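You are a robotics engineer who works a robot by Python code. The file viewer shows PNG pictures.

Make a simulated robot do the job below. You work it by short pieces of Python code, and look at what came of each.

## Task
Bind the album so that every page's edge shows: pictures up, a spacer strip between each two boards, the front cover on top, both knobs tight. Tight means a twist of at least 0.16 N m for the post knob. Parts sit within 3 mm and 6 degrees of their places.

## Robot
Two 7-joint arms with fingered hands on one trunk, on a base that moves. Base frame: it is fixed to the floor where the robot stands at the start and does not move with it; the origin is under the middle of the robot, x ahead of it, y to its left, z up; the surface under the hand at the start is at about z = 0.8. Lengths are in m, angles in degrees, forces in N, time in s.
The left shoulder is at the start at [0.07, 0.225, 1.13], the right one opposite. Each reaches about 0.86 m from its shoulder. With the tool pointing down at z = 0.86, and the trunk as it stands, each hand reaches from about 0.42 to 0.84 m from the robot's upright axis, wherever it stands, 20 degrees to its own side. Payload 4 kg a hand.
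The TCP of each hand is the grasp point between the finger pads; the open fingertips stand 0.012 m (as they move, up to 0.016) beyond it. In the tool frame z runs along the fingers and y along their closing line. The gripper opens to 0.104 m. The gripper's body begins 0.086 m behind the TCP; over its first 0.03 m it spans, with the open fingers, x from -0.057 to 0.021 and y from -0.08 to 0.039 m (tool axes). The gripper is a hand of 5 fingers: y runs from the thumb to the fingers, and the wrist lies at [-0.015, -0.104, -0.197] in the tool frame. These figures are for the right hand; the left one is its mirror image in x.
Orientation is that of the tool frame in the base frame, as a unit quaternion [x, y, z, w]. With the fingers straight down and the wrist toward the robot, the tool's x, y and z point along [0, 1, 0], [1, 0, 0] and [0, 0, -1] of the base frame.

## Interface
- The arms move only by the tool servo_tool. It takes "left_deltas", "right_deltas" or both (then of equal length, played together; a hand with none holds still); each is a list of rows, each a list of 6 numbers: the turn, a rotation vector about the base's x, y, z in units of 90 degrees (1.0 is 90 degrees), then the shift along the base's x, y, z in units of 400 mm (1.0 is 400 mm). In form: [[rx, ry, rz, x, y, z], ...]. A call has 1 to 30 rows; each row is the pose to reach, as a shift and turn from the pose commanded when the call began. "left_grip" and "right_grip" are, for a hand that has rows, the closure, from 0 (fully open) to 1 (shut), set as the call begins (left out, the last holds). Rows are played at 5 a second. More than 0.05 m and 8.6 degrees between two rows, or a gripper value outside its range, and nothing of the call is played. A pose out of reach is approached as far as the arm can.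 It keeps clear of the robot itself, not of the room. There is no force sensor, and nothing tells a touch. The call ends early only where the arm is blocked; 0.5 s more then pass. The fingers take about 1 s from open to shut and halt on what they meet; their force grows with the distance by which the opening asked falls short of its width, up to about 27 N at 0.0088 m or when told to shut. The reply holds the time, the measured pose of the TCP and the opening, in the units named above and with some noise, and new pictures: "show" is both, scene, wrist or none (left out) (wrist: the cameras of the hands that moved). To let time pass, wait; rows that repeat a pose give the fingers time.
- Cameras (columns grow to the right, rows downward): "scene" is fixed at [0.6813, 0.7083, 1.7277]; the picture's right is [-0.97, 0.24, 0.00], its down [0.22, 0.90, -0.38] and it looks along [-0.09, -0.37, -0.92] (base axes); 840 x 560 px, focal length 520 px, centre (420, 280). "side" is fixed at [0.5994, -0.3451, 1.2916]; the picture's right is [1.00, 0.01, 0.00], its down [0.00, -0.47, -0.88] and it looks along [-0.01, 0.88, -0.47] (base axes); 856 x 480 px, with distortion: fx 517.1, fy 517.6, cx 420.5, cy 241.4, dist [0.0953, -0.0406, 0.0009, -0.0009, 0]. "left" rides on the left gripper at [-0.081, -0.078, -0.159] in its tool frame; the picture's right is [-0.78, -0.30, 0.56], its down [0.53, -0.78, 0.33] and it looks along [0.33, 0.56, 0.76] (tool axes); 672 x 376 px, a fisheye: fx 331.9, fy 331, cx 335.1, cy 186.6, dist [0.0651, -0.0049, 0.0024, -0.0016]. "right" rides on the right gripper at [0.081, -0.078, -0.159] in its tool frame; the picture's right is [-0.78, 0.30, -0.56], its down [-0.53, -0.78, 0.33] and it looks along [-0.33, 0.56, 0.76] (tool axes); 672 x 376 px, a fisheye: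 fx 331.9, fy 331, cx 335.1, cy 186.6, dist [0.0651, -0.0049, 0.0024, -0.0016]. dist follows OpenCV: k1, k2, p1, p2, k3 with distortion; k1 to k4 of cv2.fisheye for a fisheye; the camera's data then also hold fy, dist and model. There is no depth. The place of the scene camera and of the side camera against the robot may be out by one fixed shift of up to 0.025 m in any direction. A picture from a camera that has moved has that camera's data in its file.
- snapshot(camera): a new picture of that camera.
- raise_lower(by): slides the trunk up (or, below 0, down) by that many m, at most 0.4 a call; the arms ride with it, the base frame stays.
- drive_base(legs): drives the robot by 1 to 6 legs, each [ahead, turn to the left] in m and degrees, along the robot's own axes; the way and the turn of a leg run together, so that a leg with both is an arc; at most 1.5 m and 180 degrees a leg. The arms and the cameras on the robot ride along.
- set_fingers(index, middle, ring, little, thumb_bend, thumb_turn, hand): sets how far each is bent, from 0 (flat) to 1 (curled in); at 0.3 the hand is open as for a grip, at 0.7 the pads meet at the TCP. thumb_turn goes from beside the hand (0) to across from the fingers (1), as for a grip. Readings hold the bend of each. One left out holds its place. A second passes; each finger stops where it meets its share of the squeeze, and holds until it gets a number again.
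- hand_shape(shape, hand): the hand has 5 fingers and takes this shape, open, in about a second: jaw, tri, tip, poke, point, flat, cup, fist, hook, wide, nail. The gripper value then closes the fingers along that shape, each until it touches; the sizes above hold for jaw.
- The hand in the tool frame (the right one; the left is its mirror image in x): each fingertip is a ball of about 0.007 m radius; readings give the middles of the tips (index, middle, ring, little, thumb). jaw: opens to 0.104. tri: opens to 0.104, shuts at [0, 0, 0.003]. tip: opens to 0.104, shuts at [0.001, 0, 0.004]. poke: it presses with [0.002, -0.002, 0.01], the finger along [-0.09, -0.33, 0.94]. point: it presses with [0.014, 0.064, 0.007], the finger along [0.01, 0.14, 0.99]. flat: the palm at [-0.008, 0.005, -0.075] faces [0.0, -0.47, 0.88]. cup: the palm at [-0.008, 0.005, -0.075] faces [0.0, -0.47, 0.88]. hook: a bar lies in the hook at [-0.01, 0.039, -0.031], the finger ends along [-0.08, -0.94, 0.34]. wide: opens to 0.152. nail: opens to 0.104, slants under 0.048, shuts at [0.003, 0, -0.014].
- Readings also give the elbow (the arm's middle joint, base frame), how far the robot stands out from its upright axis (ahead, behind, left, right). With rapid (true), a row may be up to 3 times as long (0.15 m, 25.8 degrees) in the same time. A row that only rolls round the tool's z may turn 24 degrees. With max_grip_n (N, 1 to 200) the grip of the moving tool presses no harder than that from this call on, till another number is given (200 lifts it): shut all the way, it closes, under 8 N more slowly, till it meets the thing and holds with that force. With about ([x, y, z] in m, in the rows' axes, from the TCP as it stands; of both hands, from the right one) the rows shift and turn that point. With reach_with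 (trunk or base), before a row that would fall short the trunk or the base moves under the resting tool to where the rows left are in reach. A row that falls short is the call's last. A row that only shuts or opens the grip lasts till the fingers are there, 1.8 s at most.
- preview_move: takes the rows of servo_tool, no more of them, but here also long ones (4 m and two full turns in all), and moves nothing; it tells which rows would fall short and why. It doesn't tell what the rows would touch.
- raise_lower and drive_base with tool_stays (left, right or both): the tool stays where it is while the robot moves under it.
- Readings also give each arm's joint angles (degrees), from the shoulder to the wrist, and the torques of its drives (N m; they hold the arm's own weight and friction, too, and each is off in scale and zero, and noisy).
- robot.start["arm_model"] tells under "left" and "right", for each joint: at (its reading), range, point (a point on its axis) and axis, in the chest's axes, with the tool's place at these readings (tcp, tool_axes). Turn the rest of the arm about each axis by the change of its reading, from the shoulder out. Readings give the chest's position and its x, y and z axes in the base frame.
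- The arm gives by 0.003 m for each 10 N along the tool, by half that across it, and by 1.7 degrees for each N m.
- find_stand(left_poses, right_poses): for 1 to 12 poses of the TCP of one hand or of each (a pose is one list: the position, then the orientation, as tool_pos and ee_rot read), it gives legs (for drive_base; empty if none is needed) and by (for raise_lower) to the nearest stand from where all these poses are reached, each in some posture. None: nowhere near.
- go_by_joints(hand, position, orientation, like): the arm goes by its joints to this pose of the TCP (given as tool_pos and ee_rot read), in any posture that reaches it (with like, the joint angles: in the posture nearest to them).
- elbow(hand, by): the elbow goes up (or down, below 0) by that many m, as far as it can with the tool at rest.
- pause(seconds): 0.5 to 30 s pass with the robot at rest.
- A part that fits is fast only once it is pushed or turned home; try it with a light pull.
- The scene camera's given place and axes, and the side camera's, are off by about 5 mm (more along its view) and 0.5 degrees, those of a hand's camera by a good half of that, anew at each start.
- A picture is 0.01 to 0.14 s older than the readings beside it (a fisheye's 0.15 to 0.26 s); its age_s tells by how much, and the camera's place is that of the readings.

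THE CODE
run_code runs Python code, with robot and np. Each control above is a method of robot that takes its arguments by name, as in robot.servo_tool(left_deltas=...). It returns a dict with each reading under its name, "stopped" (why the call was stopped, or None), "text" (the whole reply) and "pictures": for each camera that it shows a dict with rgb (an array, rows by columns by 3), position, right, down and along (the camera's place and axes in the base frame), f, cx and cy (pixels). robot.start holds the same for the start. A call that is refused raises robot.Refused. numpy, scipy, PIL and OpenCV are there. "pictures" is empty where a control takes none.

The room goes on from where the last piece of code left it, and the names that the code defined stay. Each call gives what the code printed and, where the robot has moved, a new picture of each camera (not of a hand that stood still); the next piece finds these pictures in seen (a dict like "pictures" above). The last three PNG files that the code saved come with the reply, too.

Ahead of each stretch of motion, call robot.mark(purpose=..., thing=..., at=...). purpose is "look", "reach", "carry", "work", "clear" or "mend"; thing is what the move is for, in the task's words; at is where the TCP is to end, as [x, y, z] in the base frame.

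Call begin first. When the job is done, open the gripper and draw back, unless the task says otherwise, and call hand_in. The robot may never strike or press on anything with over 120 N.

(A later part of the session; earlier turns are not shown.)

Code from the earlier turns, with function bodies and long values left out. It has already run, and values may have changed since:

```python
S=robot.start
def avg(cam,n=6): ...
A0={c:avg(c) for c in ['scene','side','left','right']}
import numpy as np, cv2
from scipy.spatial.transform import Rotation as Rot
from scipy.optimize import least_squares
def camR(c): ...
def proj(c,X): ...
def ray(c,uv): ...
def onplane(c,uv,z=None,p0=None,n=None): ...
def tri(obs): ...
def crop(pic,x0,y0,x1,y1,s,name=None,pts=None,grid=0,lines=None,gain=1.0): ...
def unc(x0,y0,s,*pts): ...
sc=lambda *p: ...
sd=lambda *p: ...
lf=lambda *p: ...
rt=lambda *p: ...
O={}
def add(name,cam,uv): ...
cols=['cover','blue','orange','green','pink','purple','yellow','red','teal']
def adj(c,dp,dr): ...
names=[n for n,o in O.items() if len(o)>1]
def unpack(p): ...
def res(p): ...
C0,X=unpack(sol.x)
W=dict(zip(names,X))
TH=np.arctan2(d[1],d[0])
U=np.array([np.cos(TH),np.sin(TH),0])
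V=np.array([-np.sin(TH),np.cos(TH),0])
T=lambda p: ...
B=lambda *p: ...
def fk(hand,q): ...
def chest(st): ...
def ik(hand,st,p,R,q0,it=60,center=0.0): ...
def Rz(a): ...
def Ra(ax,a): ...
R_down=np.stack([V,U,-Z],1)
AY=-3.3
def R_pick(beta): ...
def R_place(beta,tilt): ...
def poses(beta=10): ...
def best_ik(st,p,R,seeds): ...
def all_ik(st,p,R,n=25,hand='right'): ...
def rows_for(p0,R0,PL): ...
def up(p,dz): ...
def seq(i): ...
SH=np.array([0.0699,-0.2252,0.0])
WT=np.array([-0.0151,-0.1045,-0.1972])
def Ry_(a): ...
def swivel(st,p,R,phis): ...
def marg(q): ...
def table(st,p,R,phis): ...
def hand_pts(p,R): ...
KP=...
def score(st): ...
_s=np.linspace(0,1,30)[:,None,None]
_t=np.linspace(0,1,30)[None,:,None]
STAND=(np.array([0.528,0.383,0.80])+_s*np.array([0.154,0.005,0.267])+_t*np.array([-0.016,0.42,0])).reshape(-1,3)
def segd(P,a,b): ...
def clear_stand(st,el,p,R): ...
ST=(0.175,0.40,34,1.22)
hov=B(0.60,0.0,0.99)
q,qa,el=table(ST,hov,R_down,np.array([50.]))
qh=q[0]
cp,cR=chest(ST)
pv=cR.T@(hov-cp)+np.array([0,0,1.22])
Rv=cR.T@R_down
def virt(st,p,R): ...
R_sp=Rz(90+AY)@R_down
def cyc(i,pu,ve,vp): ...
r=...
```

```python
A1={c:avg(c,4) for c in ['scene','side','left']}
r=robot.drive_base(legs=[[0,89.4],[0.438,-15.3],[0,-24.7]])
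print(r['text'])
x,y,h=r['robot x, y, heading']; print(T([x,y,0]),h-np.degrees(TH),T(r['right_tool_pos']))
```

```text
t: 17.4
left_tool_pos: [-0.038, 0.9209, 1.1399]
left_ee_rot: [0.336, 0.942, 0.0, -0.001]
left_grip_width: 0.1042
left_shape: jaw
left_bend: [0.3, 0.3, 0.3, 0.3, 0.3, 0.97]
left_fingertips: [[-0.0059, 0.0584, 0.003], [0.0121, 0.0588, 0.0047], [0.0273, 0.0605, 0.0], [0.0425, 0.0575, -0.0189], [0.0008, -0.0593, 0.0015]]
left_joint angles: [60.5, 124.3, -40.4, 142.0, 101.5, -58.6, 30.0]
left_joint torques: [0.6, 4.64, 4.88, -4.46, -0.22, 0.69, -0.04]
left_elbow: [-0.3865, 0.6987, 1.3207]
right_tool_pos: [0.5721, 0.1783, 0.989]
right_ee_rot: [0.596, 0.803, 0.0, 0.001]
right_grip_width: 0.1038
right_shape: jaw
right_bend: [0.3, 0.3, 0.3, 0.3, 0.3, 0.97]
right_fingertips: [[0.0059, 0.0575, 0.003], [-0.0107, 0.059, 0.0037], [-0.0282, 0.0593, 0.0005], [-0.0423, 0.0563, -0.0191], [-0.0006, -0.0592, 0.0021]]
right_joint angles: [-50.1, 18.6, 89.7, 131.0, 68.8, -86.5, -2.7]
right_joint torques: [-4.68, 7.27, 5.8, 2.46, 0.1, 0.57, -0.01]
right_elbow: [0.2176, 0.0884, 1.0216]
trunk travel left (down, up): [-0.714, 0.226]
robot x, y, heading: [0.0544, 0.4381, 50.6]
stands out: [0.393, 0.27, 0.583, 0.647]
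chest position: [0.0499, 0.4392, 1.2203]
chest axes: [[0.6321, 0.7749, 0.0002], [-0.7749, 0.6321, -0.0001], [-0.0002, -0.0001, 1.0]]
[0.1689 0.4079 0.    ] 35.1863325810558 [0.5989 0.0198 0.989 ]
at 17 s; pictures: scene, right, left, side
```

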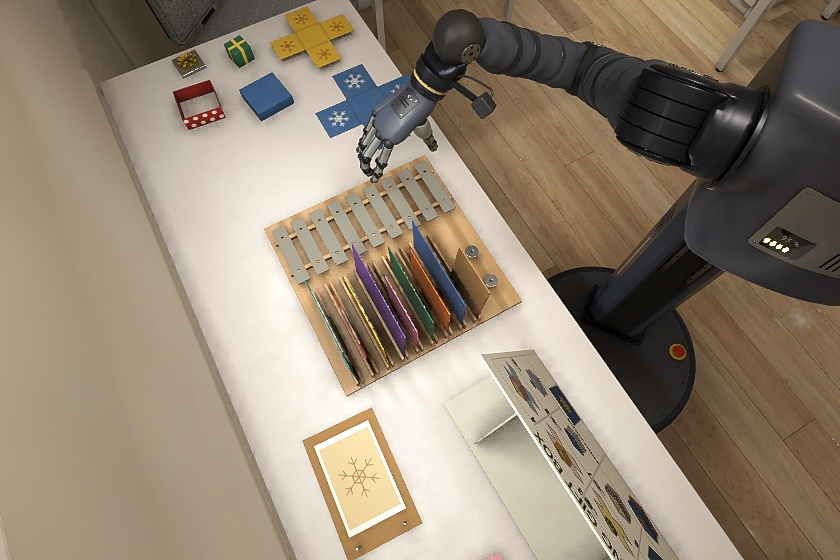

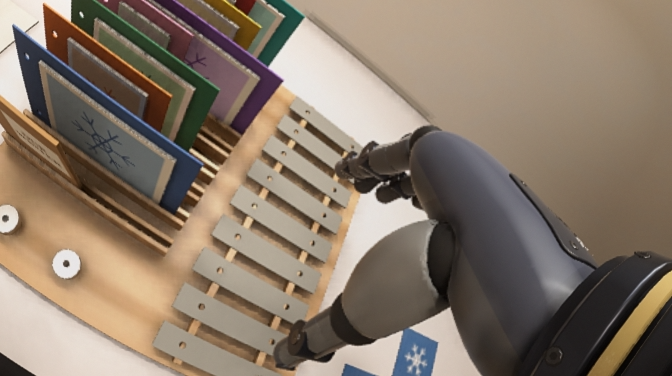

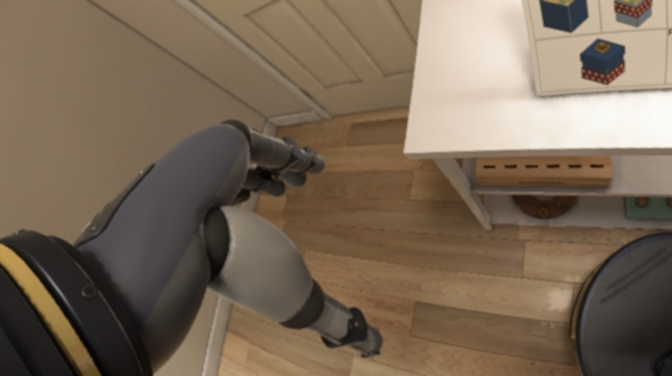

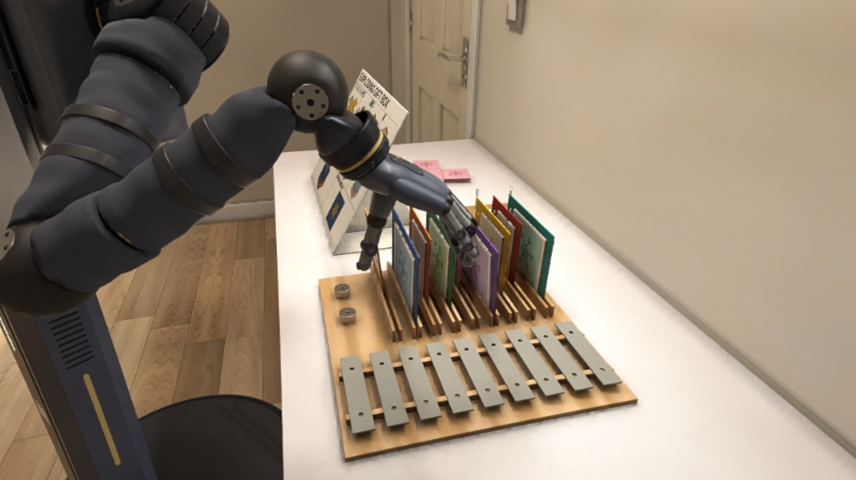

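```python
LOG=[]
def toolpose(r,hand='right'): return np.array(r[hand+'_tool_pos']),Rot.from_quat(r[hand+'_ee_rot']).as_matrix()
def fkpose(r,hand='right'):
    cR=np.array(r['chest axes']).T; x,Rx,pts,_=fk(hand,r[hand+'_joint angles']); return cR@x+np.array(r['chest position']),cR@Rx
R2=r
A2={c:avg(c,6) for c in ['scene','side','right']}
for rr,pic in ((S,A0['right']),(R2,A2['right']),(R2,seen['right'])):
    p,R=toolpose(rr); print(R.T@(pic['position']-p),(camR(pic)@R).ravel(), fkpose(rr)[0]-p)
for i in range(4):
    s=robot.snapshot(camera='right'); print(s.keys(),s['pictures']['right']['position'],s['pictures']['right']['along'],s['pictures']['right']['age_s'])
pts=proj(A2['right'],np.array([W[n] for n in names]))
crop(A2['right'],140,80,380,376,4,'a.png',pts=pts,grid=20)
crop(A2['right'],0,0,320,290,4,'b.png',pts=pts,grid=20)
```

```text
[ 0.0805 -0.0799 -0.1568] [-0.7756  0.2974 -0.5568 -0.5356 -0.7769  0.3311 -0.3341  0.555   0.7618] [-0.0009 -0.0009  0.0005]
[ 0.0808 -0.0758 -0.1599] [-0.775   0.2971 -0.5577 -0.5352 -0.7779  0.3293 -0.336   0.5537  0.7619] [-0.0001 -0.0001  0.0014]
[ 0.0808 -0.0758 -0.1599] [-0.775   0.2971 -0.5577 -0.5352 -0.7779  0.3293 -0.336   0.5537  0.7619] [-0.0001 -0.0001  0.0014]
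dict_keys(['stopped', 'text', 'taken', 'pictures']) [0.4759 0.2339 1.1487] [ 0.6285 -0.1622 -0.7607] 0.24
dict_keys(['stopped', 'text', 'taken', 'pictures']) [0.4759 0.2339 1.1487] [ 0.6285 -0.1622 -0.7607] 0.24
dict_keys(['stopped', 'text', 'taken', 'pictures']) [0.4759 0.2339 1.1487] [ 0.6285 -0.1622 -0.7607] 0.24
dict_keys(['stopped', 'text', 'taken', 'pictures']) [0.4759 0.2339 1.1487] [ 0.6285 -0.1622 -0.7607] 0.24
at 17 s; pictures: a.png, b.png
```

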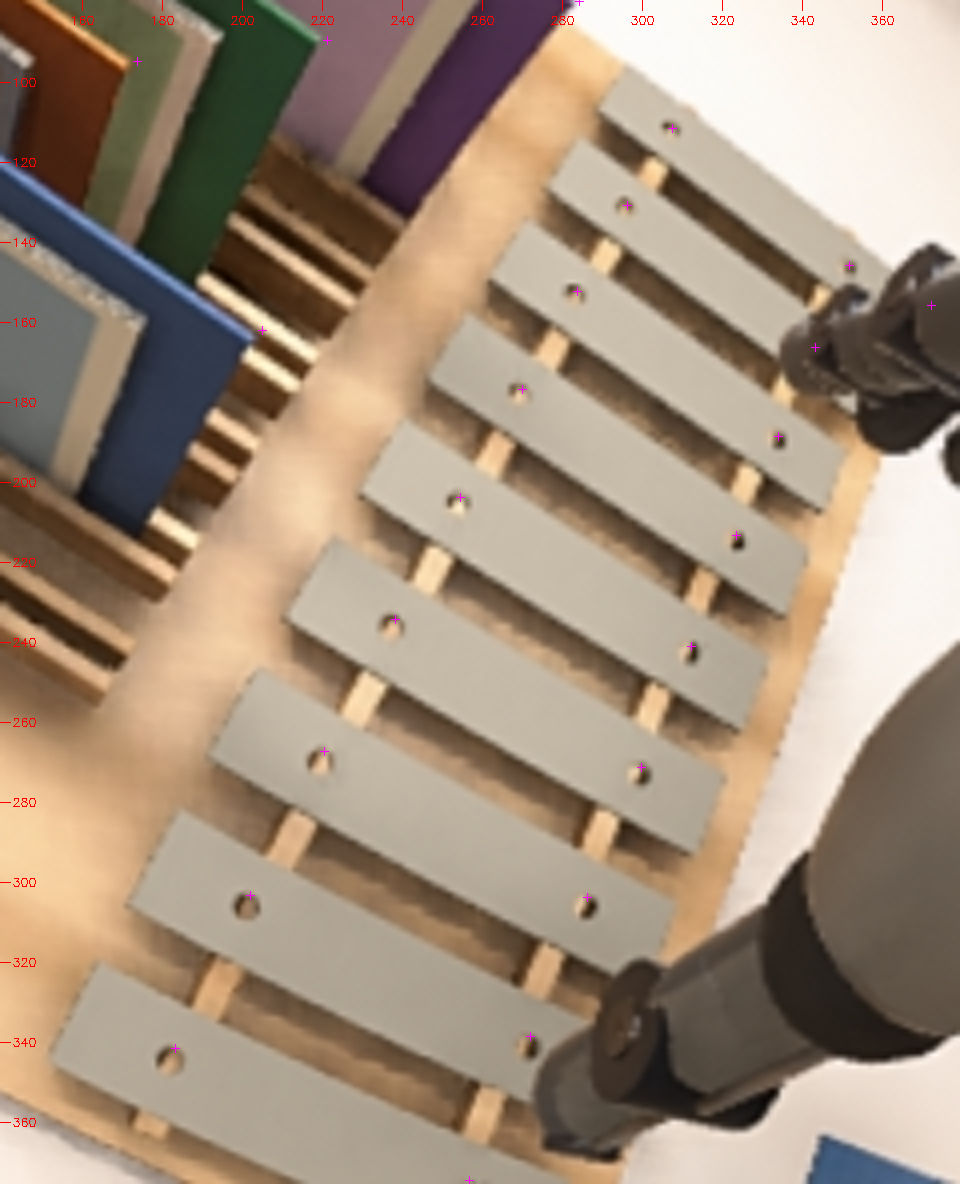

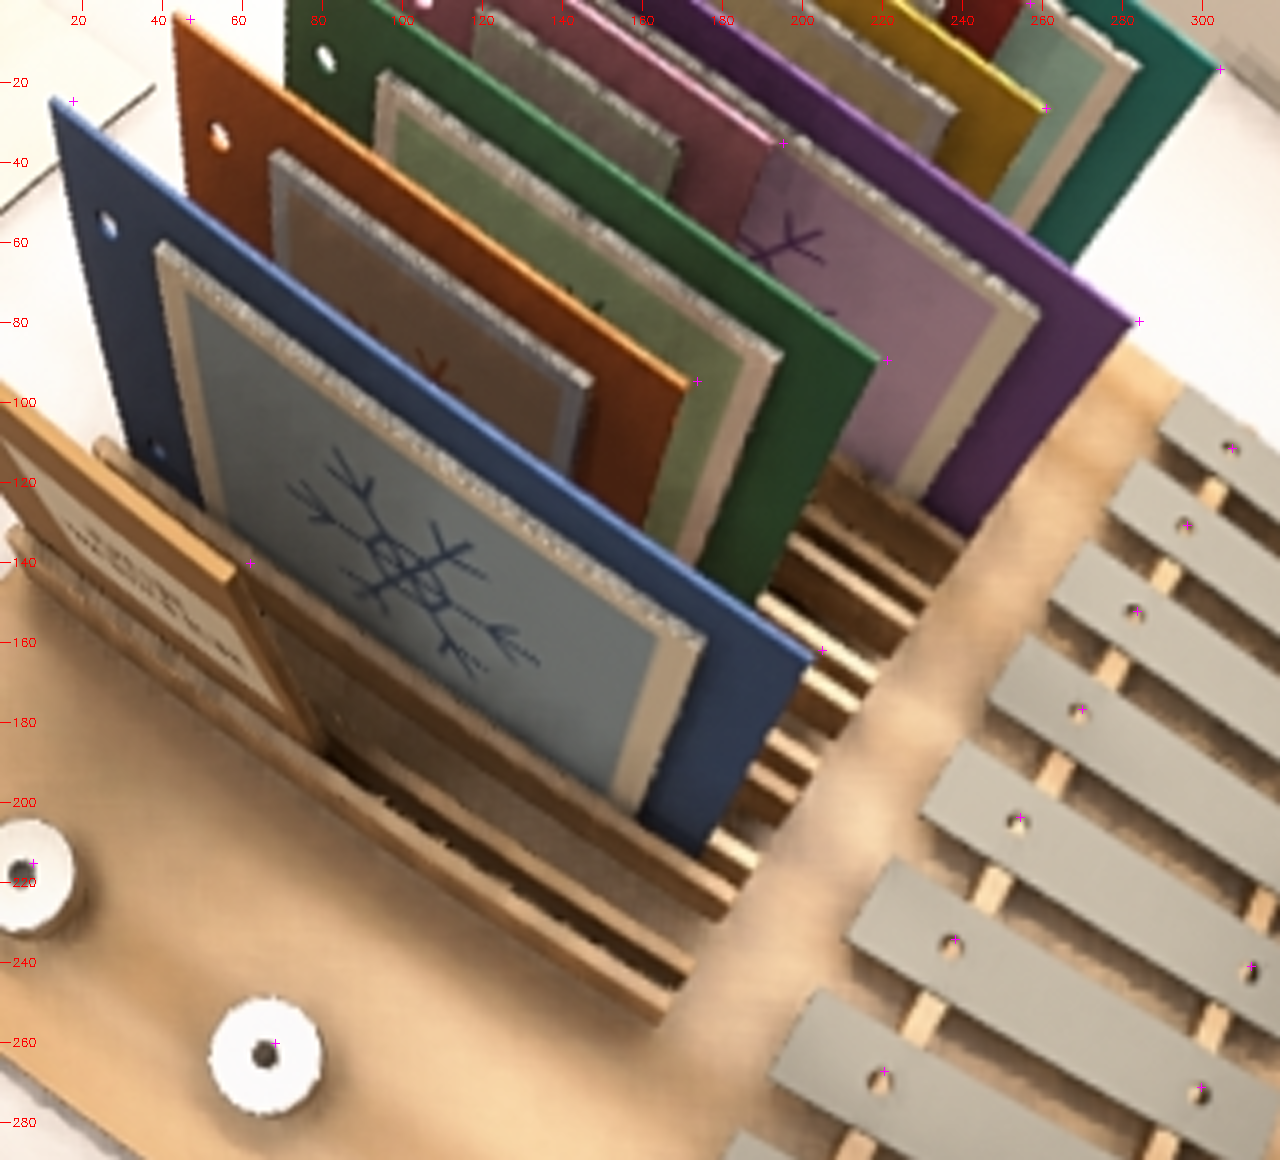

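```python
a=lambda *p: unc(140,80,4,*p); b=lambda *p: unc(0,0,4,*p)
for i,p in enumerate(a((171,1058),(247,906),(320,761),(392,627),(458,504),(519,393),(574,294),(625,206),(671,127))): add(f'A{i}','r2',p)
for i,p in zip((1,2,3,4,5,6,8),a((527,1046),(586,906),(638,774),(689,652),(736,541),(778,440),(849,267))): add(f'B{i}','r2',p)
add('K0','r2',b((265,1054))[0]); add('K1','r2',b((21,873))[0])
for n,p in zip(['cover','blue','orange','green','pink','purple','yellow','teal'],b((231,575),(813,657),(688,383),(878,362),(776,146),(1134,322),(1044,108),(1219,68))): add(n+'_e','r2',p)
add('blue_h','r2',b((53,98))[0]); add('orange_h','r2',b((176,13))[0])
PICS={'scene':A0['scene'],'side':A0['side'],'left':A0['left'],'right':A0['right'],'r2':A2['right']}
def pnp(c,X,uv,sp=0.01,sr=2.0,spx=0.3):
    X=np.array(X); uv=np.array(uv)
    f=lambda p: np.r_[((proj(adj(c,p[:3],p[3:]),X)-uv)/spx).ravel(),p[:3]/sp,p[3:]/np.radians(sr)]
    s=least_squares(f,np.zeros(6),loss='soft_l1',f_scale=2,x_scale=0.001); q=adj(c,s.x[:3],s.x[3:])
    return q,s.x,np.sqrt(np.mean((proj(q,X)-uv)**2))
nn=[n for n in names if 'r2' in O[n]]
c2,d,e=pnp(A2['right'],[W[n] for n in nn],[O[n]['r2'] for n in nn]); print(d[:3],np.degrees(d[3:]),e)
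for rr,c in ((S,C0['right']),(R2,c2)):
    p,R=toolpose(rr); p=(p+fkpose(rr)[0])/2; print('cam in tool',R.T@(c['position']-p),(camR(c)@R).ravel())
print('strip corners',T(onplane(c2,a((97,962),(50,1053),(180,810),(129,903),(258,669),(210,755),(332,537),(286,619),(726,777),(693,854),(767,658),(742,730)),z=0.8212)))
n0=U
print('blue',T(onplane(c2,b((109,223),(159,452),(53,100),(159,254),(703,648),(811,660)),p0=U*0.627,n=U)))
print('blue photo',T(onplane(c2,b((156,250),(701,648)),p0=U*0.6245,n=U)))
p,R=toolpose(R2); tips=p+np.array(R2['right_fingertips'])@R.T
def circ(c,X,rad):
    d=X-c['position']; e1=np.cross(d,[0,0,1.]); e1/=np.linalg.norm(e1); e2=np.cross(d,e1); e2/=np.linalg.norm(e2); t=np.linspace(0,2*np.pi,25)[:,None]
    return proj(c,X+rad*(np.cos(t)*e1+np.sin(t)*e2))
crop(A2['right'],320,130,430,220,10,'a.png',lines=[circ(c2,t,0.007) for t in tips],grid=20,gain=2)
crop(A2['right'],260,300,340,376,10,'b.png',lines=[circ(c2,t,0.007) for t in tips],grid=20,gain=2)
crop(A2['side'],340,190,500,290,8,'c.png',lines=[circ(C0['side'],t,0.007) for t in tips],grid=20,gain=1.6)
```

```text
[ 0.0034  0.0015 -0.0022] [-0.1465  0.053  -0.0967] 0.37610388270645
cam in tool [ 0.0813 -0.0751 -0.1574] [-0.7733  0.2976 -0.5598 -0.5373 -0.7763  0.3296 -0.3365  0.5557  0.7603]
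cam in tool [ 0.0813 -0.072  -0.157 ] [-0.7743  0.2968 -0.5589 -0.5346 -0.7793  0.3269 -0.3386  0.5519  0.7621]
strip corners [[ 0.5317  0.0649  0.8212]
 [ 0.5085  0.065   0.8212]
 [ 0.5721  0.0644  0.8212]
 [ 0.5472  0.0647  0.8212]
 [ 0.6118  0.0645  0.8212]
 [ 0.5873  0.0645  0.8212]
 [ 0.6519  0.0649  0.8212]
 [ 0.6266  0.0645  0.8212]
 [ 0.652  -0.0653  0.8212]
 [ 0.627  -0.0642  0.8212]
 [ 0.6917 -0.064   0.8212]
 [ 0.6673 -0.0647  0.8212]]
blue [[0.627  0.2736 0.914 ]
 [0.627  0.2782 0.8233]
 [0.627  0.2846 0.9402]
 [0.627  0.2579 0.9171]
 [0.627  0.1245 0.9193]
 [0.627  0.1065 0.9401]]
blue photo [[0.6245 0.2548 0.9233]
 [0.6245 0.1243 0.9244]]
at 17 s; pictures: a.png, b.png, c.png
```

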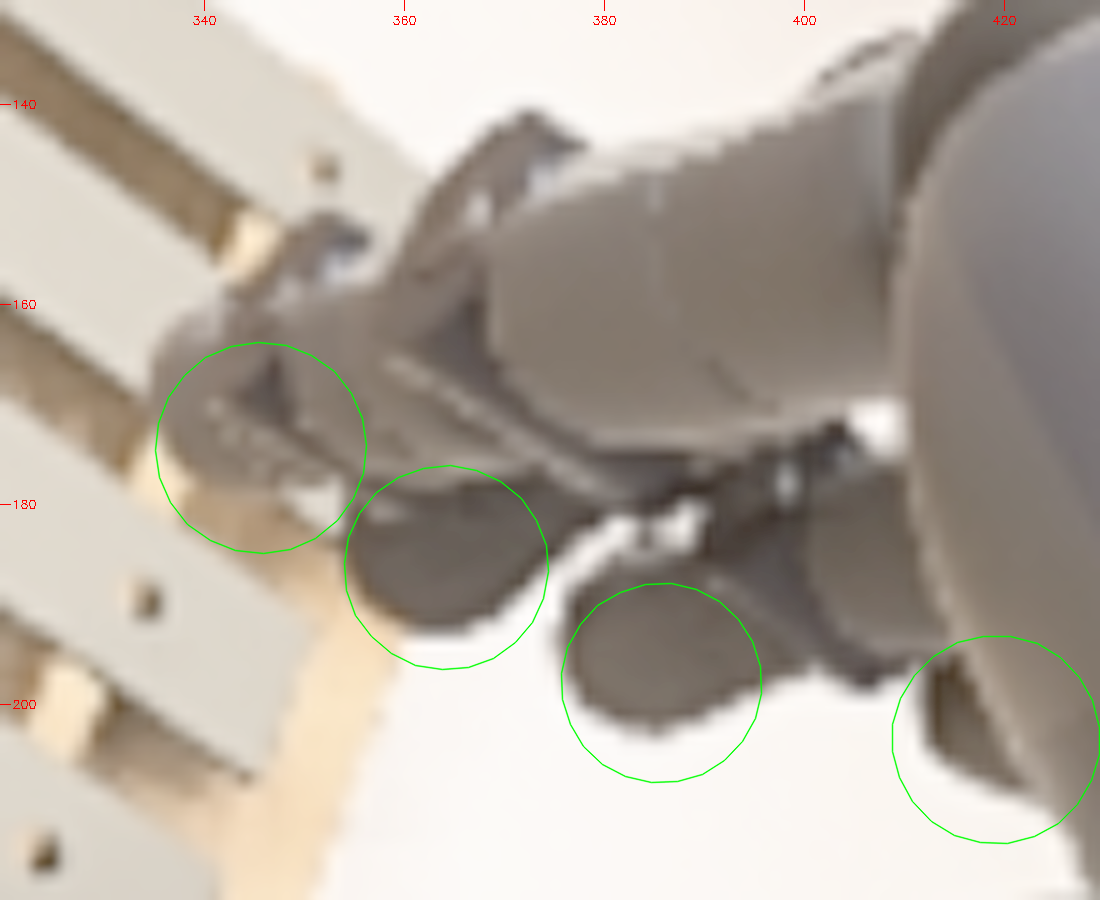

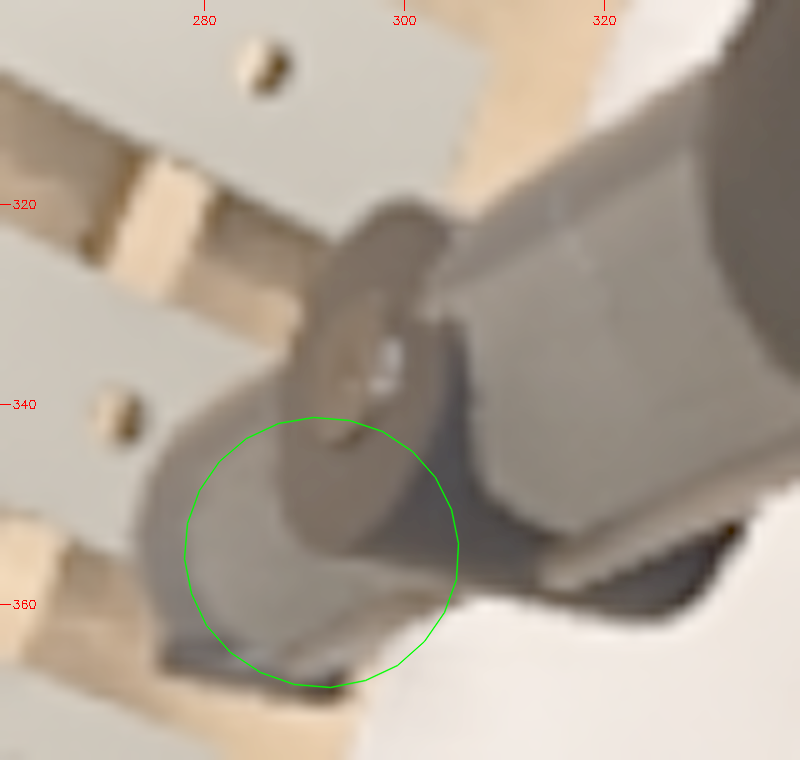

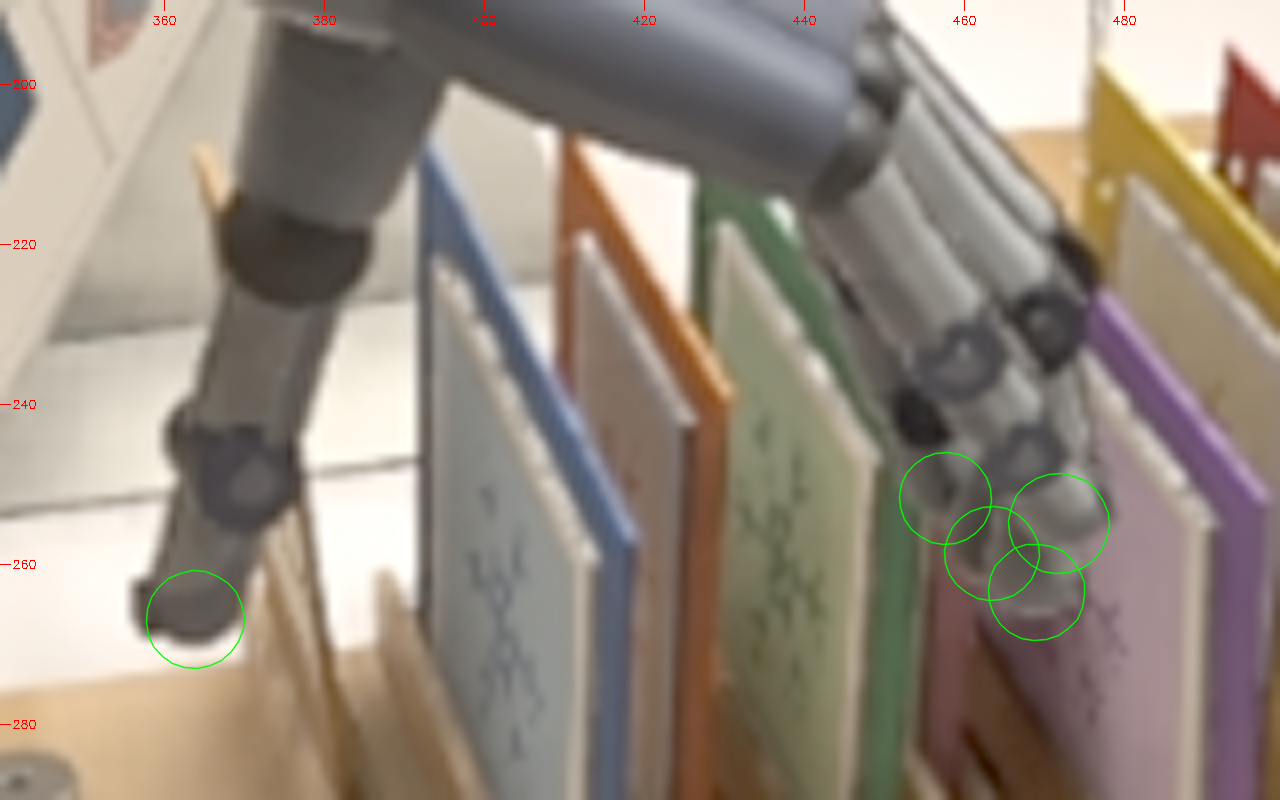

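```python
mot=r'''
from scipy.ndimage import gaussian_filter1d
from scipy.spatial.transform import Slerp
def plan(p0,R0,wps,blend=0.5,vmax=0.85,acc=0.3):
    """wps: (p,R[,speed limit on the way to it]); returns poses at 5 Hz. Path unit = one full row (50 mm or 8.6 deg)."""
    P=[p0]; Q=[Rot.from_matrix(R0).as_quat()]; L=[]; ds=0.02; pa,Ra_=p0,R0
    for w in wps:
        p,R=w[0],w[1]; lim=w[2] if len(w)>2 else vmax
        rv=Rot.from_matrix(R@Ra_.T).as_rotvec(); d=max(np.linalg.norm(p-pa)/0.05,np.degrees(np.linalg.norm(rv))/8.6)
        n=max(int(np.ceil(d/ds)),1)
        for k in range(1,n+1):
            P.append(pa+(p-pa)*k/n); q=(Rot.from_rotvec(rv*k/n)*Rot.from_matrix(Ra_)).as_quat()
            Q.append(q if q@Q[-1]>0 else -q); L.append(lim)
        pa,Ra_=p,R
    X=np.c_[np.array(P),np.array(Q)]; L=np.array([L[0]]+L)
    if len(wps)>1 and blend>0:
        m=min(len(X)-1,int(4*blend/ds)+1); Xe=np.r_[2*X[0]-X[m:0:-1],X,2*X[-1]-X[-2:-m-2:-1]]
        Xs=gaussian_filter1d(Xe,min(blend/ds,m/4),axis=0,mode='nearest')[m:m+len(X)]; Xs[0]=X[0]; Xs[-1]=X[-1]; X=Xs
    Rs=Rot.from_quat(X[:,3:]); d=np.maximum(np.linalg.norm(np.diff(X[:,:3],axis=0),axis=1)/0.05,np.degrees((Rs[1:]*Rs[:-1].inv()).magnitude())/8.6)+1e-9
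    v=L.astype(float).copy(); v[0]=0.0; v[-1]=0.0
    for i in range(1,len(v)): v[i]=min(v[i],np.sqrt(v[i-1]**2+2*acc*d[i-1]))
    for i in range(len(v)-2,-1,-1): v[i]=min(v[i],np.sqrt(v[i+1]**2+2*acc*d[i]))
    t=np.r_[0,np.cumsum(d/np.maximum((v[1:]+v[:-1])/2,0.02))]; n=max(int(np.ceil(t[-1])),1); tt=np.linspace(0,t[-1],n+1)[1:]
    Xo=np.stack([np.interp(tt,t,X[:,j]) for j in range(7)],1)
    return [(x[:3],Rot.from_quat(x[3:]).as_matrix()) for x in Xo]
def brief(r):
    p,R=toolpose(r); e=np.degrees(Rot.from_matrix(R@CMD['R'].T).as_rotvec())
    print('t',r['t'],'stop',r['stopped'],'tcp',T(p),'err mm',np.round(T(p-CMD['p'])*1000,1),'deg',np.round(T(e),1),'w',r['right_grip_width'],'q',np.round(r['right_joint angles']),'elbow',np.round(T(r['right_elbow']),3),'chest z',r['chest position'][2])
def play(PL,grip=None,quiet=False,**kw):
    global LAST
    for i in range(0,len(PL),30):
        part=PL[i:i+30]; a=dict(right_deltas=[[float(x) for x in row] for row in rows_for(CMD['p'],CMD['R'],part)],**kw)
        if grip is not None and i==0: a['right_grip']=float(grip)
        r=robot.servo_tool(**a); LAST=r
        CMD['p'],CMD['R']=part[-1]
        LOG.append((CMD['p'].copy(),CMD['R'].copy(),r))
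        if r['stopped'] or 'short' in r['text']:
            print('!!',r['text']); CMD['p'],CMD['R']=toolpose(r); raise RuntimeError('stopped')
    if not quiet: brief(r)
    return r
def go(wps,grip=None,blend=0.5,vmax=0.85,acc=0.3,**kw):
    return play(plan(CMD['p'],CMD['R'],wps,blend,vmax,acc),grip,**kw)
def prev(wps,blend=0.5):
    PL=plan(CMD['p'],CMD['R'],wps,blend); n=len(PL); PL=[PL[i] for i in np.unique(np.linspace(0,n-1,min(n,30)).astype(int))]
    print(n,'rows;',robot.preview_move(right_deltas=[[float(x) for x in row] for row in rows_for(CMD['p'],CMD['R'],PL)])['text'].split('\n')[0])
def gval(w): return float(np.clip(1-w/0.104,0,1))
def mark(purpose,thing,p): robot.mark(purpose=purpose,thing=thing,at=[round(float(x),4) for x in p])
'''
open('mot.py','w').write(mot); exec(mot)
p,R=toolpose(R2); pf,Rf=fkpose(R2)
hd=np.radians(50.7); Rc=Rz(50.7)
pc=A2['right']['position']-R@np.array([0.081,-0.078,-0.159])
print(p,pf,pc,np.array([0.0544,0.4381,0])+Rc@pv, np.degrees(Rot.from_matrix(R@(Rc@Rv).T).as_rotvec()))
CMD={'p':np.r_[((p+pf+pc)/3)[:2],0.99],'R':Rc@Rv}
wp=[(B(0.545,0.008,0.91),R_down),(B(0.5196,0.004,0.856),R_down,0.4)]
prev(wp)
mark('reach','first spacer strip',B(0.5196,0.004,0.827))
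r=go(wp,grip=gval(0.030))
print(r['right_bend'],r['right_fingertips'])
```

```text
[0.5721 0.1783 0.989 ] [0.572  0.1782 0.9904] [0.5743 0.1788 0.9899] [0.5764 0.1771 0.99  ] [-0.0684 -0.0919  0.1332]
8 rows; every row is in reach
t 19.4 stop None tcp [0.519  0.0033 0.8562] err mm [-0.6 -0.7  0.2] deg [0.  0.2 0.1] w 0.028 q [-53.  -4.  76. 125.  66. -65. -25.] elbow [0.133 0.121 1.019] chest z 1.2198
[0.59, 0.59, 0.58, 0.58, 0.59, 1.0] [[0.0066, 0.021, 0.0045], [-0.0105, 0.0217, 0.0041], [-0.0271, 0.0229, -0.0001], [-0.0435, 0.0247, -0.012], [-0.0004, -0.0218, 0.0025]]
at 19 s; pictures: scene, right, side
```

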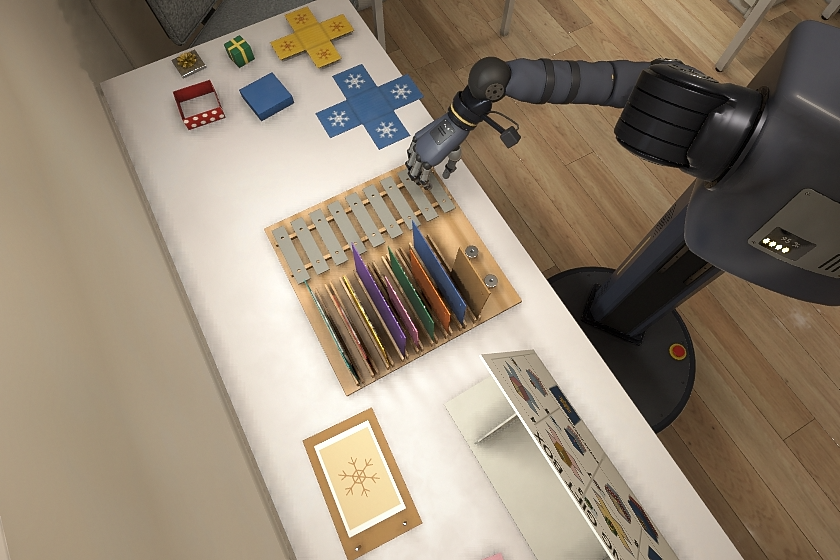

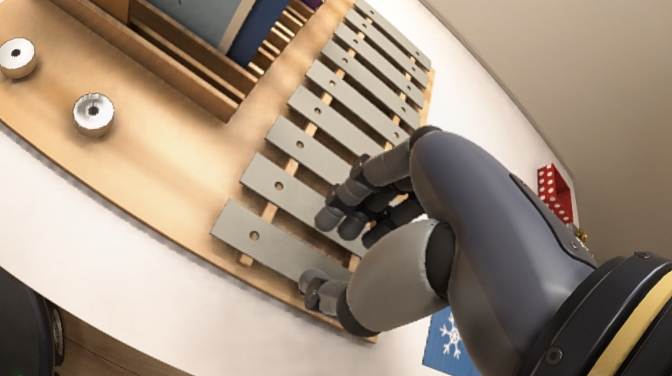

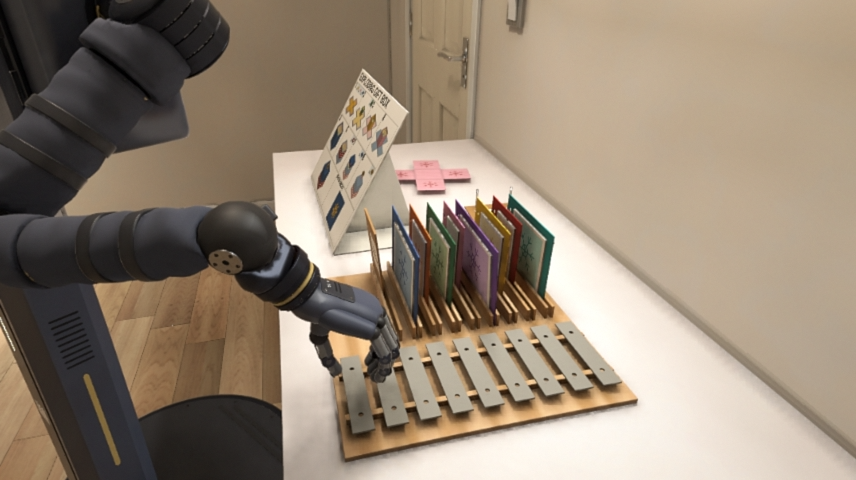

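```python
R3=r; A3={c:avg(c,6) for c in ['scene','side','right']}; CMD3=dict(CMD)
p,R=toolpose(R3); pic=A3['right']; print(R.T@(pic['position']-p),(camR(pic)@R).ravel(), fkpose(R3)[0]-p, CMD['R'].T@(pic['position']-CMD['p']))
pts=proj(pic,np.array([W[n] for n in names])); tips=CMD['p']+np.array(R3['right_fingertips'])@CMD['R'].T
crop(pic,200,100,430,360,5,'a.png',pts=pts,grid=20,lines=[circ(pic,t,0.007) for t in tips],gain=1.3)
crop(pic,0,0,460,170,3.4,'b.png',pts=pts,grid=20)
crop(A3['side'],300,310,430,440,9,'c.png',lines=[circ(C0['side'],t,0.007) for t in tips],grid=20,gain=1.6)
```

```text
[ 0.0828 -0.0783 -0.1589] [-0.7758  0.2966 -0.5569 -0.5356 -0.7761  0.3329 -0.3335  0.5565  0.761 ] [-0.0007  0.0006  0.0011] [ 0.0819 -0.0786 -0.1594]
at 19 s; pictures: a.png, b.png, c.png
```

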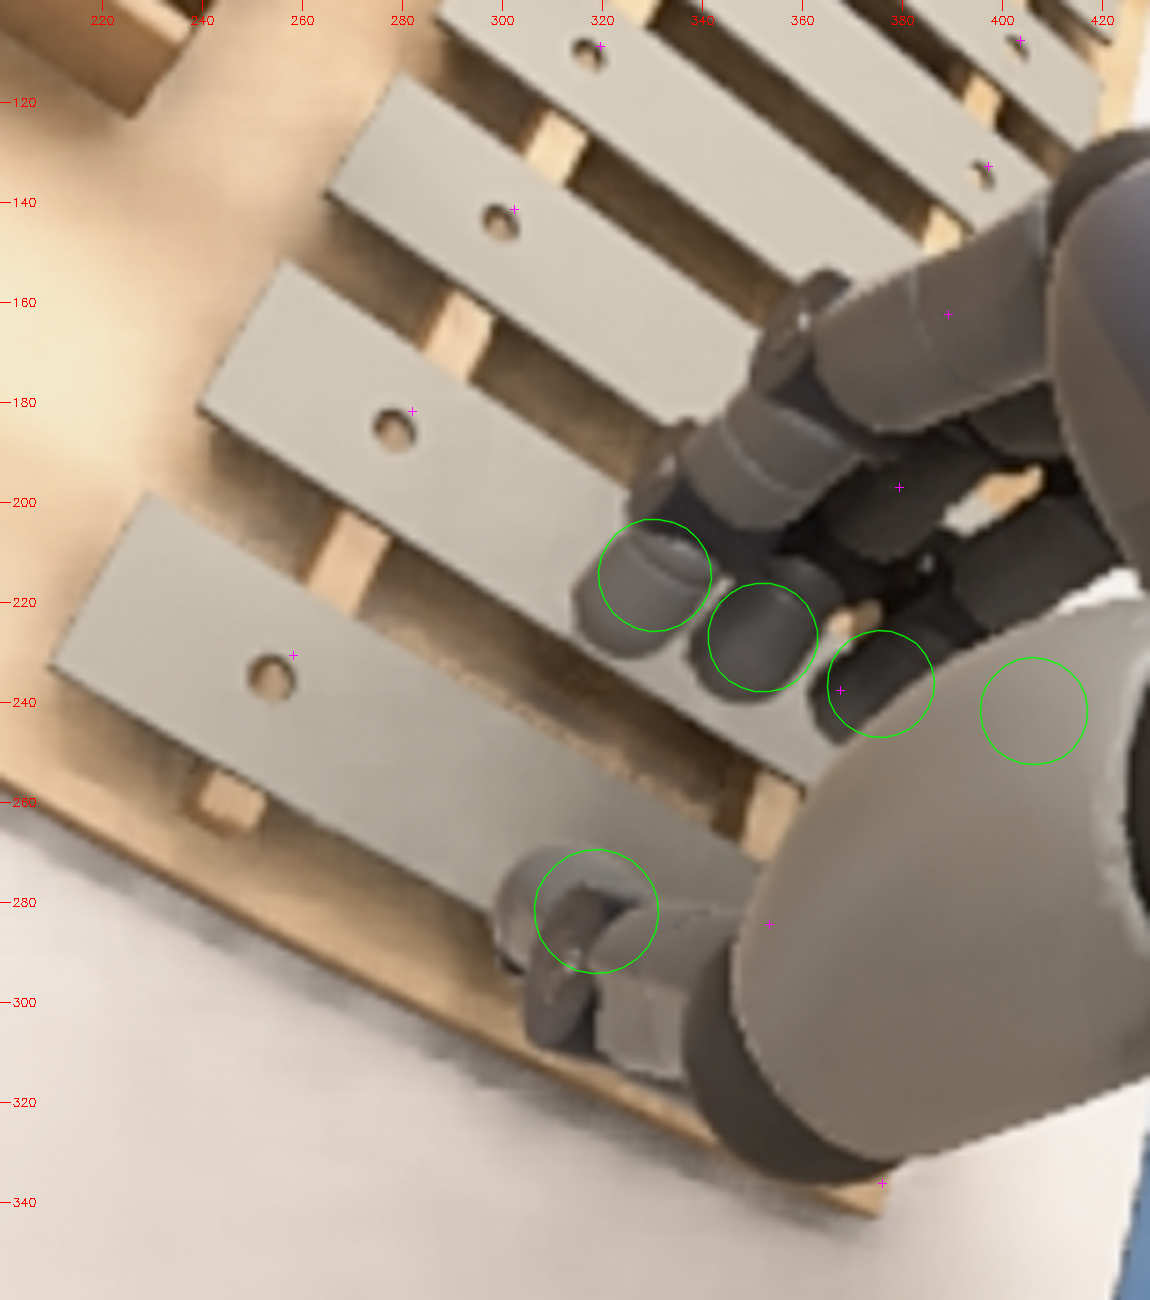

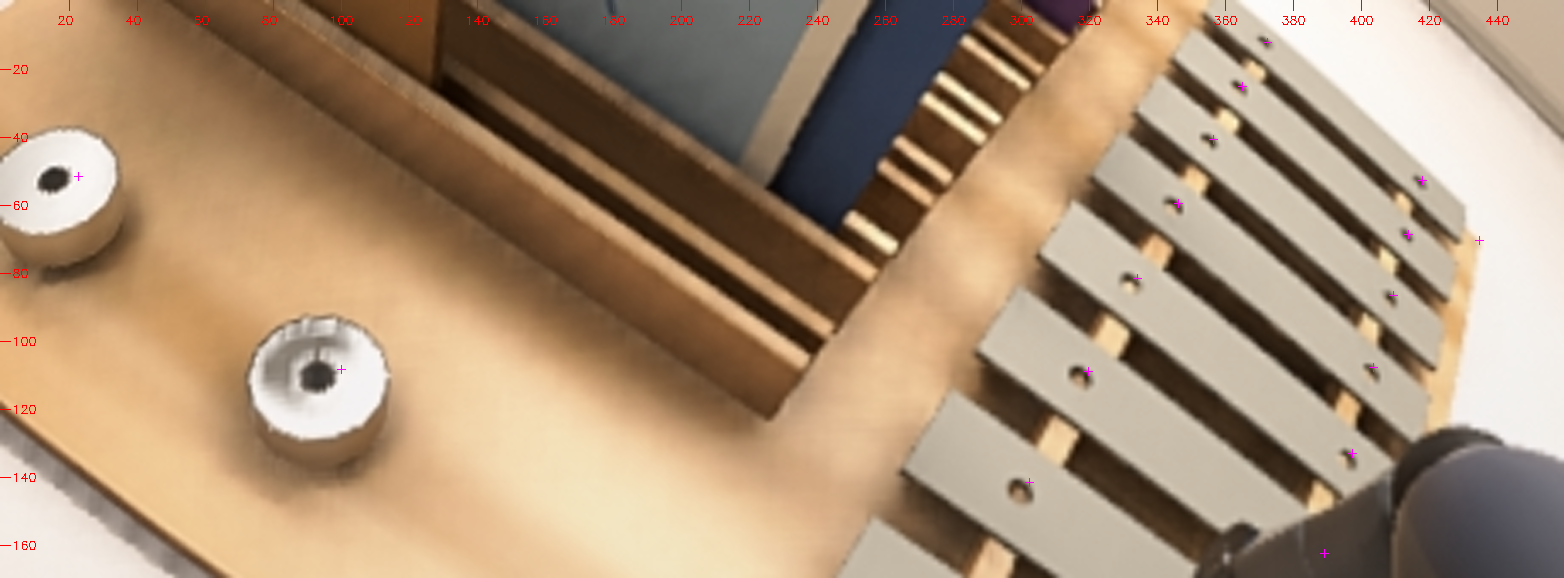

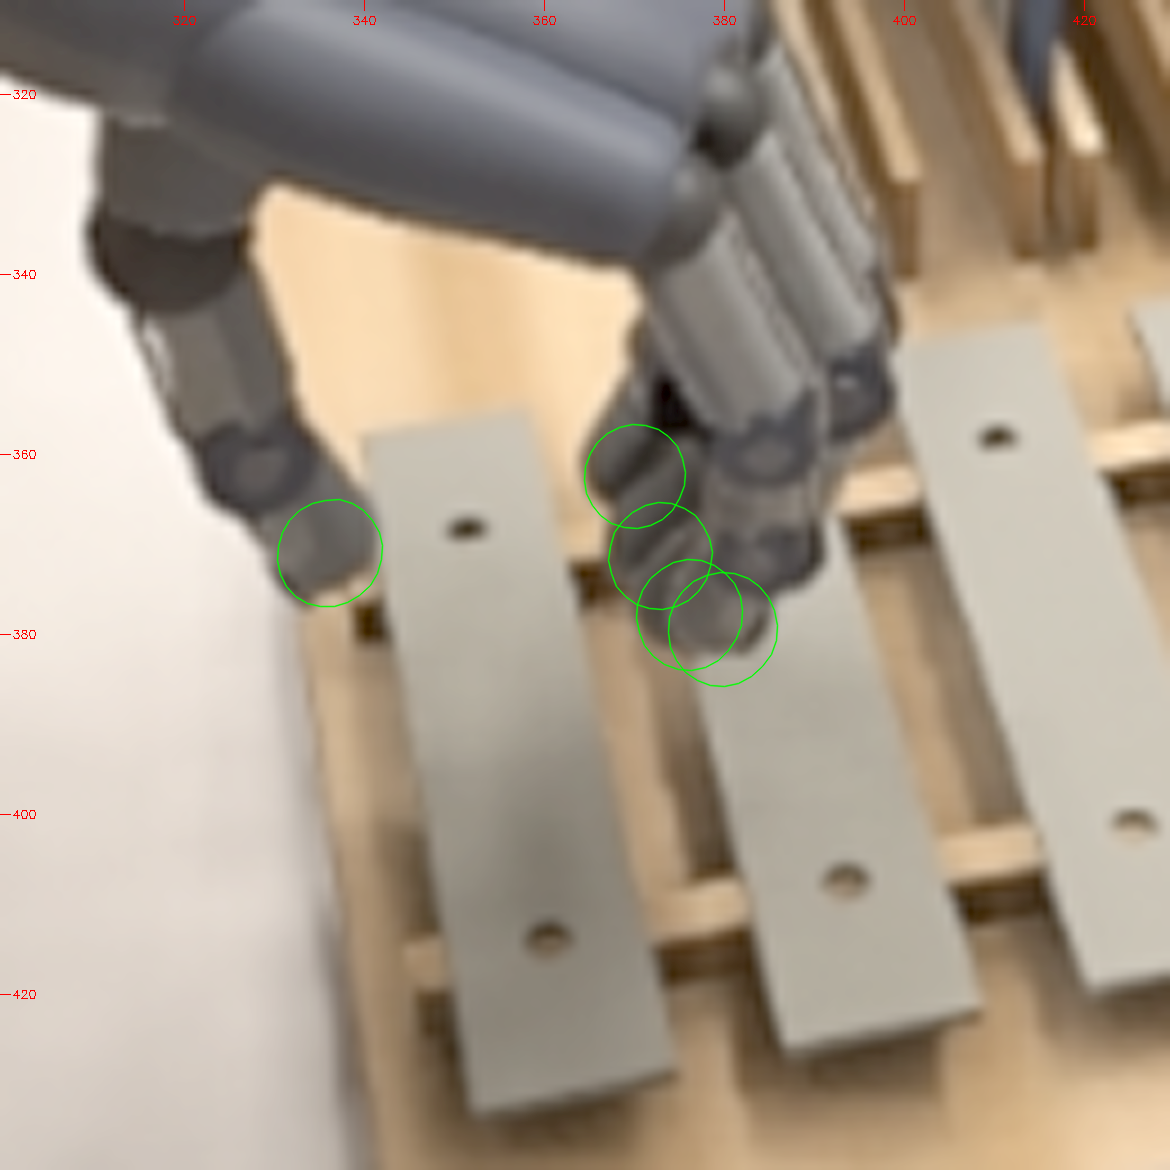

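```python
a=lambda *p: unc(200,100,5,*p); b=lambda *p: unc(0,0,3.4,*p)
for i,p in enumerate(a((272,678),(395,430),(500,221),(588,53))+b((1130,282),(1173,206),(1210,141),(1240,88),(1266,42))): add(f'A{i}','r3',p)
for i,p in zip((3,4),a((981,173),(1016,47))): add(f'B{i}','r3',p)
add('K0','r3',b((317,376))[0]); add('K1','r3',b((53,179))[0]); add('T0','r3',a((880,1212))[0])
MOUNT_P=np.array([0.081,-0.078,-0.159]); MOUNT_R=np.mean([camR(pc)@toolpose(rr)[1] for rr,pc in ((S,A0['right']),(R2,A2['right']),(R3,A3['right']))],0)
u_,s_,vt_=np.linalg.svd(MOUNT_R); MOUNT_R=u_@vt_
def meanpose(rr,pic):
    p,R=toolpose(rr); pf,Rf=fkpose(rr); Rc=camR(pic).T@MOUNT_R
    Rm=Rot.from_matrix([R,Rf,Rc]).mean().as_matrix(); pc=pic['position']-Rm@MOUNT_P
    return (1.5*p+pf+pc)/3.5,Rm
TP={'right':meanpose(S,A0['right']),'r2':meanpose(R2,A2['right']),'r3':meanpose(R3,A3['right'])}
TIPS=[('r3','r3',np.array(R3['right_fingertips'])[[0,1,2,4]],np.array(a((624,607),(740,652),(860,695),(553,906)))),
      ('r2','r2',np.array(R2['right_fingertips'])[[0,1,2,4]],np.array(unc(320,130,10,(240,400),(440,545),(650,645))+unc(260,300,10,(270,540)))),
      ('r3','side',np.array(R3['right_fingertips'])[[4,0,3]],np.array(unc(300,310,9,(328,545),(632,462),(722,610)))),
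      ('r2','side',np.array(R2['right_fingertips'])[[4,2,3]],np.array(unc(340,190,8,(195,598),(1035,575),(1065,500))))]
INTR={k:A0['right'][k] for k in ('f','fy','cx','cy','dist','model')}
def handcam(p,R,HE):
    c=dict(INTR); M=HE[1]@R.T; c['position']=p+R@HE[0]; c['right'],c['down'],c['along']=M; return c
def BA(verbose=True):
    global C0,W,HE,HC,TPo,names
    names=[n for n,o in O.items() if len(o)>1]; hk=list(TP); fx=['scene','side','left']; hi=[i for i,n in enumerate(names) if n[0] in 'AB' and len(n)==2]
    X0=np.array([W[n] if n in W else tri([({**C0,**HC}[c],uv) for c,uv in O[n].items() if c in {**C0,**HC}])[0] for n in names]); nb=3+18+6+6*len(hk)
    def unp(p):
        C={c:adj(A0[c],p[3+6*i:6+6*i]+(p[:3] if i<2 else 0),p[6+6*i:9+6*i]) for i,c in enumerate(fx)}
        he=(MOUNT_P+p[21:24],MOUNT_R@Rot.from_rotvec(p[24:27]).as_matrix().T); tp={}
        for i,k in enumerate(hk):
            d=p[27+6*i:33+6*i]; tp[k]=(TP[k][0]+d[:3],Rot.from_rotvec(d[3:]).as_matrix()@TP[k][1]); C[k]=handcam(*tp[k],he)
        return C,he,tp,p[nb:].reshape(-1,3)
    IDX={c:[i for i,n in enumerate(names) if c in O[n]] for c in fx+hk}
    UV={c:np.array([O[names[i]][c] for i in IDX[c]]) for c in IDX}
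    WG={c:np.array([0.3 if len(names[i])==2 and names[i][0] in 'ABKP' else 1.0 for i in IDX[c]])[:,None] for c in IDX}
    def res(p):
        C,he,tp,X=unp(p); r=[p[:3]/0.015]
        for i in range(4): r+=[p[3+6*i:6+6*i]/(0.005 if i<2 else 0.0025),p[6+6*i:9+6*i]/np.radians(.5 if i<2 else .3)]
        for i in range(len(hk)): r+=[p[27+6*i:30+6*i]/0.0007,p[30+6*i:33+6*i]/np.radians(0.1)]
        for c in IDX: r.append(((proj(C[c],X[IDX[c]])-UV[c])/WG[c]).ravel())
        r.append((X[hi,2]-X[hi,2].mean())/0.0002)
        r.append(np.array([np.linalg.norm(X[names.index(f'A{i}')]-X[names.index(f'B{i}')])-0.08 for i in range(9)])/0.0003)
        for k,c,L,uv in TIPS: r.append(((proj(C[c],tp[k][0]+L@tp[k][1].T)-uv)/(2.0 if c!='side' else 1.5)).ravel())
        return np.concatenate(r)
    s=least_squares(res,np.r_[np.zeros(nb),X0.ravel()],loss='soft_l1',f_scale=2,x_scale=0.001)
    C,HE,TPo,X=unp(s.x); C0={c:C[c] for c in fx}; HC={k:C[k] for k in hk}; W=dict(zip(names,X))
    if verbose:
        print('cost',s.cost,'shift',s.x[:3],'HE',s.x[21:24],np.degrees(s.x[24:27]))
        for i,k in enumerate(hk): print(k,T(s.x[27+6*i:30+6*i]),np.degrees(s.x[30+6*i:33+6*i]))
        for c in IDX: print(c,'rms',np.sqrt(np.mean((proj(C[c],X[IDX[c]])-UV[c])**2)).round(2),end='; ')
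        for k,c,L,uv in TIPS: print(k,c,np.round(proj(C[c],TPo[k][0]+L@TPo[k][1].T)-uv,1).tolist())
HC={}
BA()
for n in ['A0','B0','A1','B1','A8','B8','K0','K1','T0','P0','P1']+[c+s for c in cols for s in ('_e','_h')]: print(n,T(W[n]))
print('true tcp',T(TPo['r3'][0]),'cmd',T(CMD['p']))
```

```text
cost 498.48767711922545 shift [-0.0083 -0.0092  0.0013] HE [-0.0035  0.0047  0.0023] [0.0354 0.0958 0.0043]
right [-0.0002 -0.      0.0006] [-0.0455  0.0153  0.0358]
r2 [-0.0002 -0.0001  0.0001] [-0.1243  0.0462 -0.113 ]
r3 [ 0.0006  0.0003 -0.0006] [ 0.2734 -0.0432  0.0539]
scene rms 0.29; side rms 0.19; left rms 0.33; right rms 0.23; r2 rms 0.21; r3 rms 7.6; r3 r3 [[-0.2, -4.4], [-0.9, -0.7], [-0.5, 0.3], [1.5, 5.6]]
r2 r2 [[0.2, 1.3], [-1.0, -1.1], [-0.3, 0.6], [2.0, -1.7]]
r3 side [[-0.1, -0.4], [-0.0, 0.2], [-0.1, 0.7]]
r2 side [[-0.0, 0.6], [0.2, 0.3], [-0.8, 1.0]]
A0 [0.5194 0.0377 0.8214]
B0 [ 0.5196 -0.0422  0.8214]
A1 [0.5594 0.0377 0.8214]
B1 [ 0.5594 -0.0422  0.8214]
A8 [0.8386 0.0377 0.8215]
B8 [ 0.8385 -0.0424  0.8214]
K0 [0.5296 0.1627 0.823 ]
K1 [0.5296 0.2325 0.8236]
T0 [ 0.4953 -0.0863  0.8071]
P0 [0.8693 0.5187 0.8498]
P1 [0.9487 0.514  0.8493]
cover_e [0.5819 0.1871 0.9394]
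cover_h [0.5811 0.2826 0.9385]
blue_e [0.6278 0.1036 0.9393]
blue_h [0.6274 0.2826 0.94  ]
orange_e [0.6578 0.1512 0.9394]
orange_h [0.6582 0.2842 0.9375]
green_e [0.6877 0.1274 0.9383]
green_h [0.6877 0.2821 0.9387]
pink_e [0.7175 0.1743 0.9387]
pink_h [0.7177 0.2835 0.9378]
purple_e [0.7385 0.0917 0.9385]
purple_h [0.7389 0.2835 0.9381]
yellow_e [0.7778 0.14   0.9386]
yellow_h [0.7773 0.2825 0.9383]
red_e [0.8066 0.1633 0.9392]
red_h [0.8082 0.283  0.9382]
teal_e [0.837  0.1157 0.9381]
teal_h [0.8384 0.2834 0.9378]
true tcp [0.5195 0.0043 0.856 ] cmd [0.5196 0.004  0.856 ]
at 19 s; pictures: none, as the robot has not moved
```

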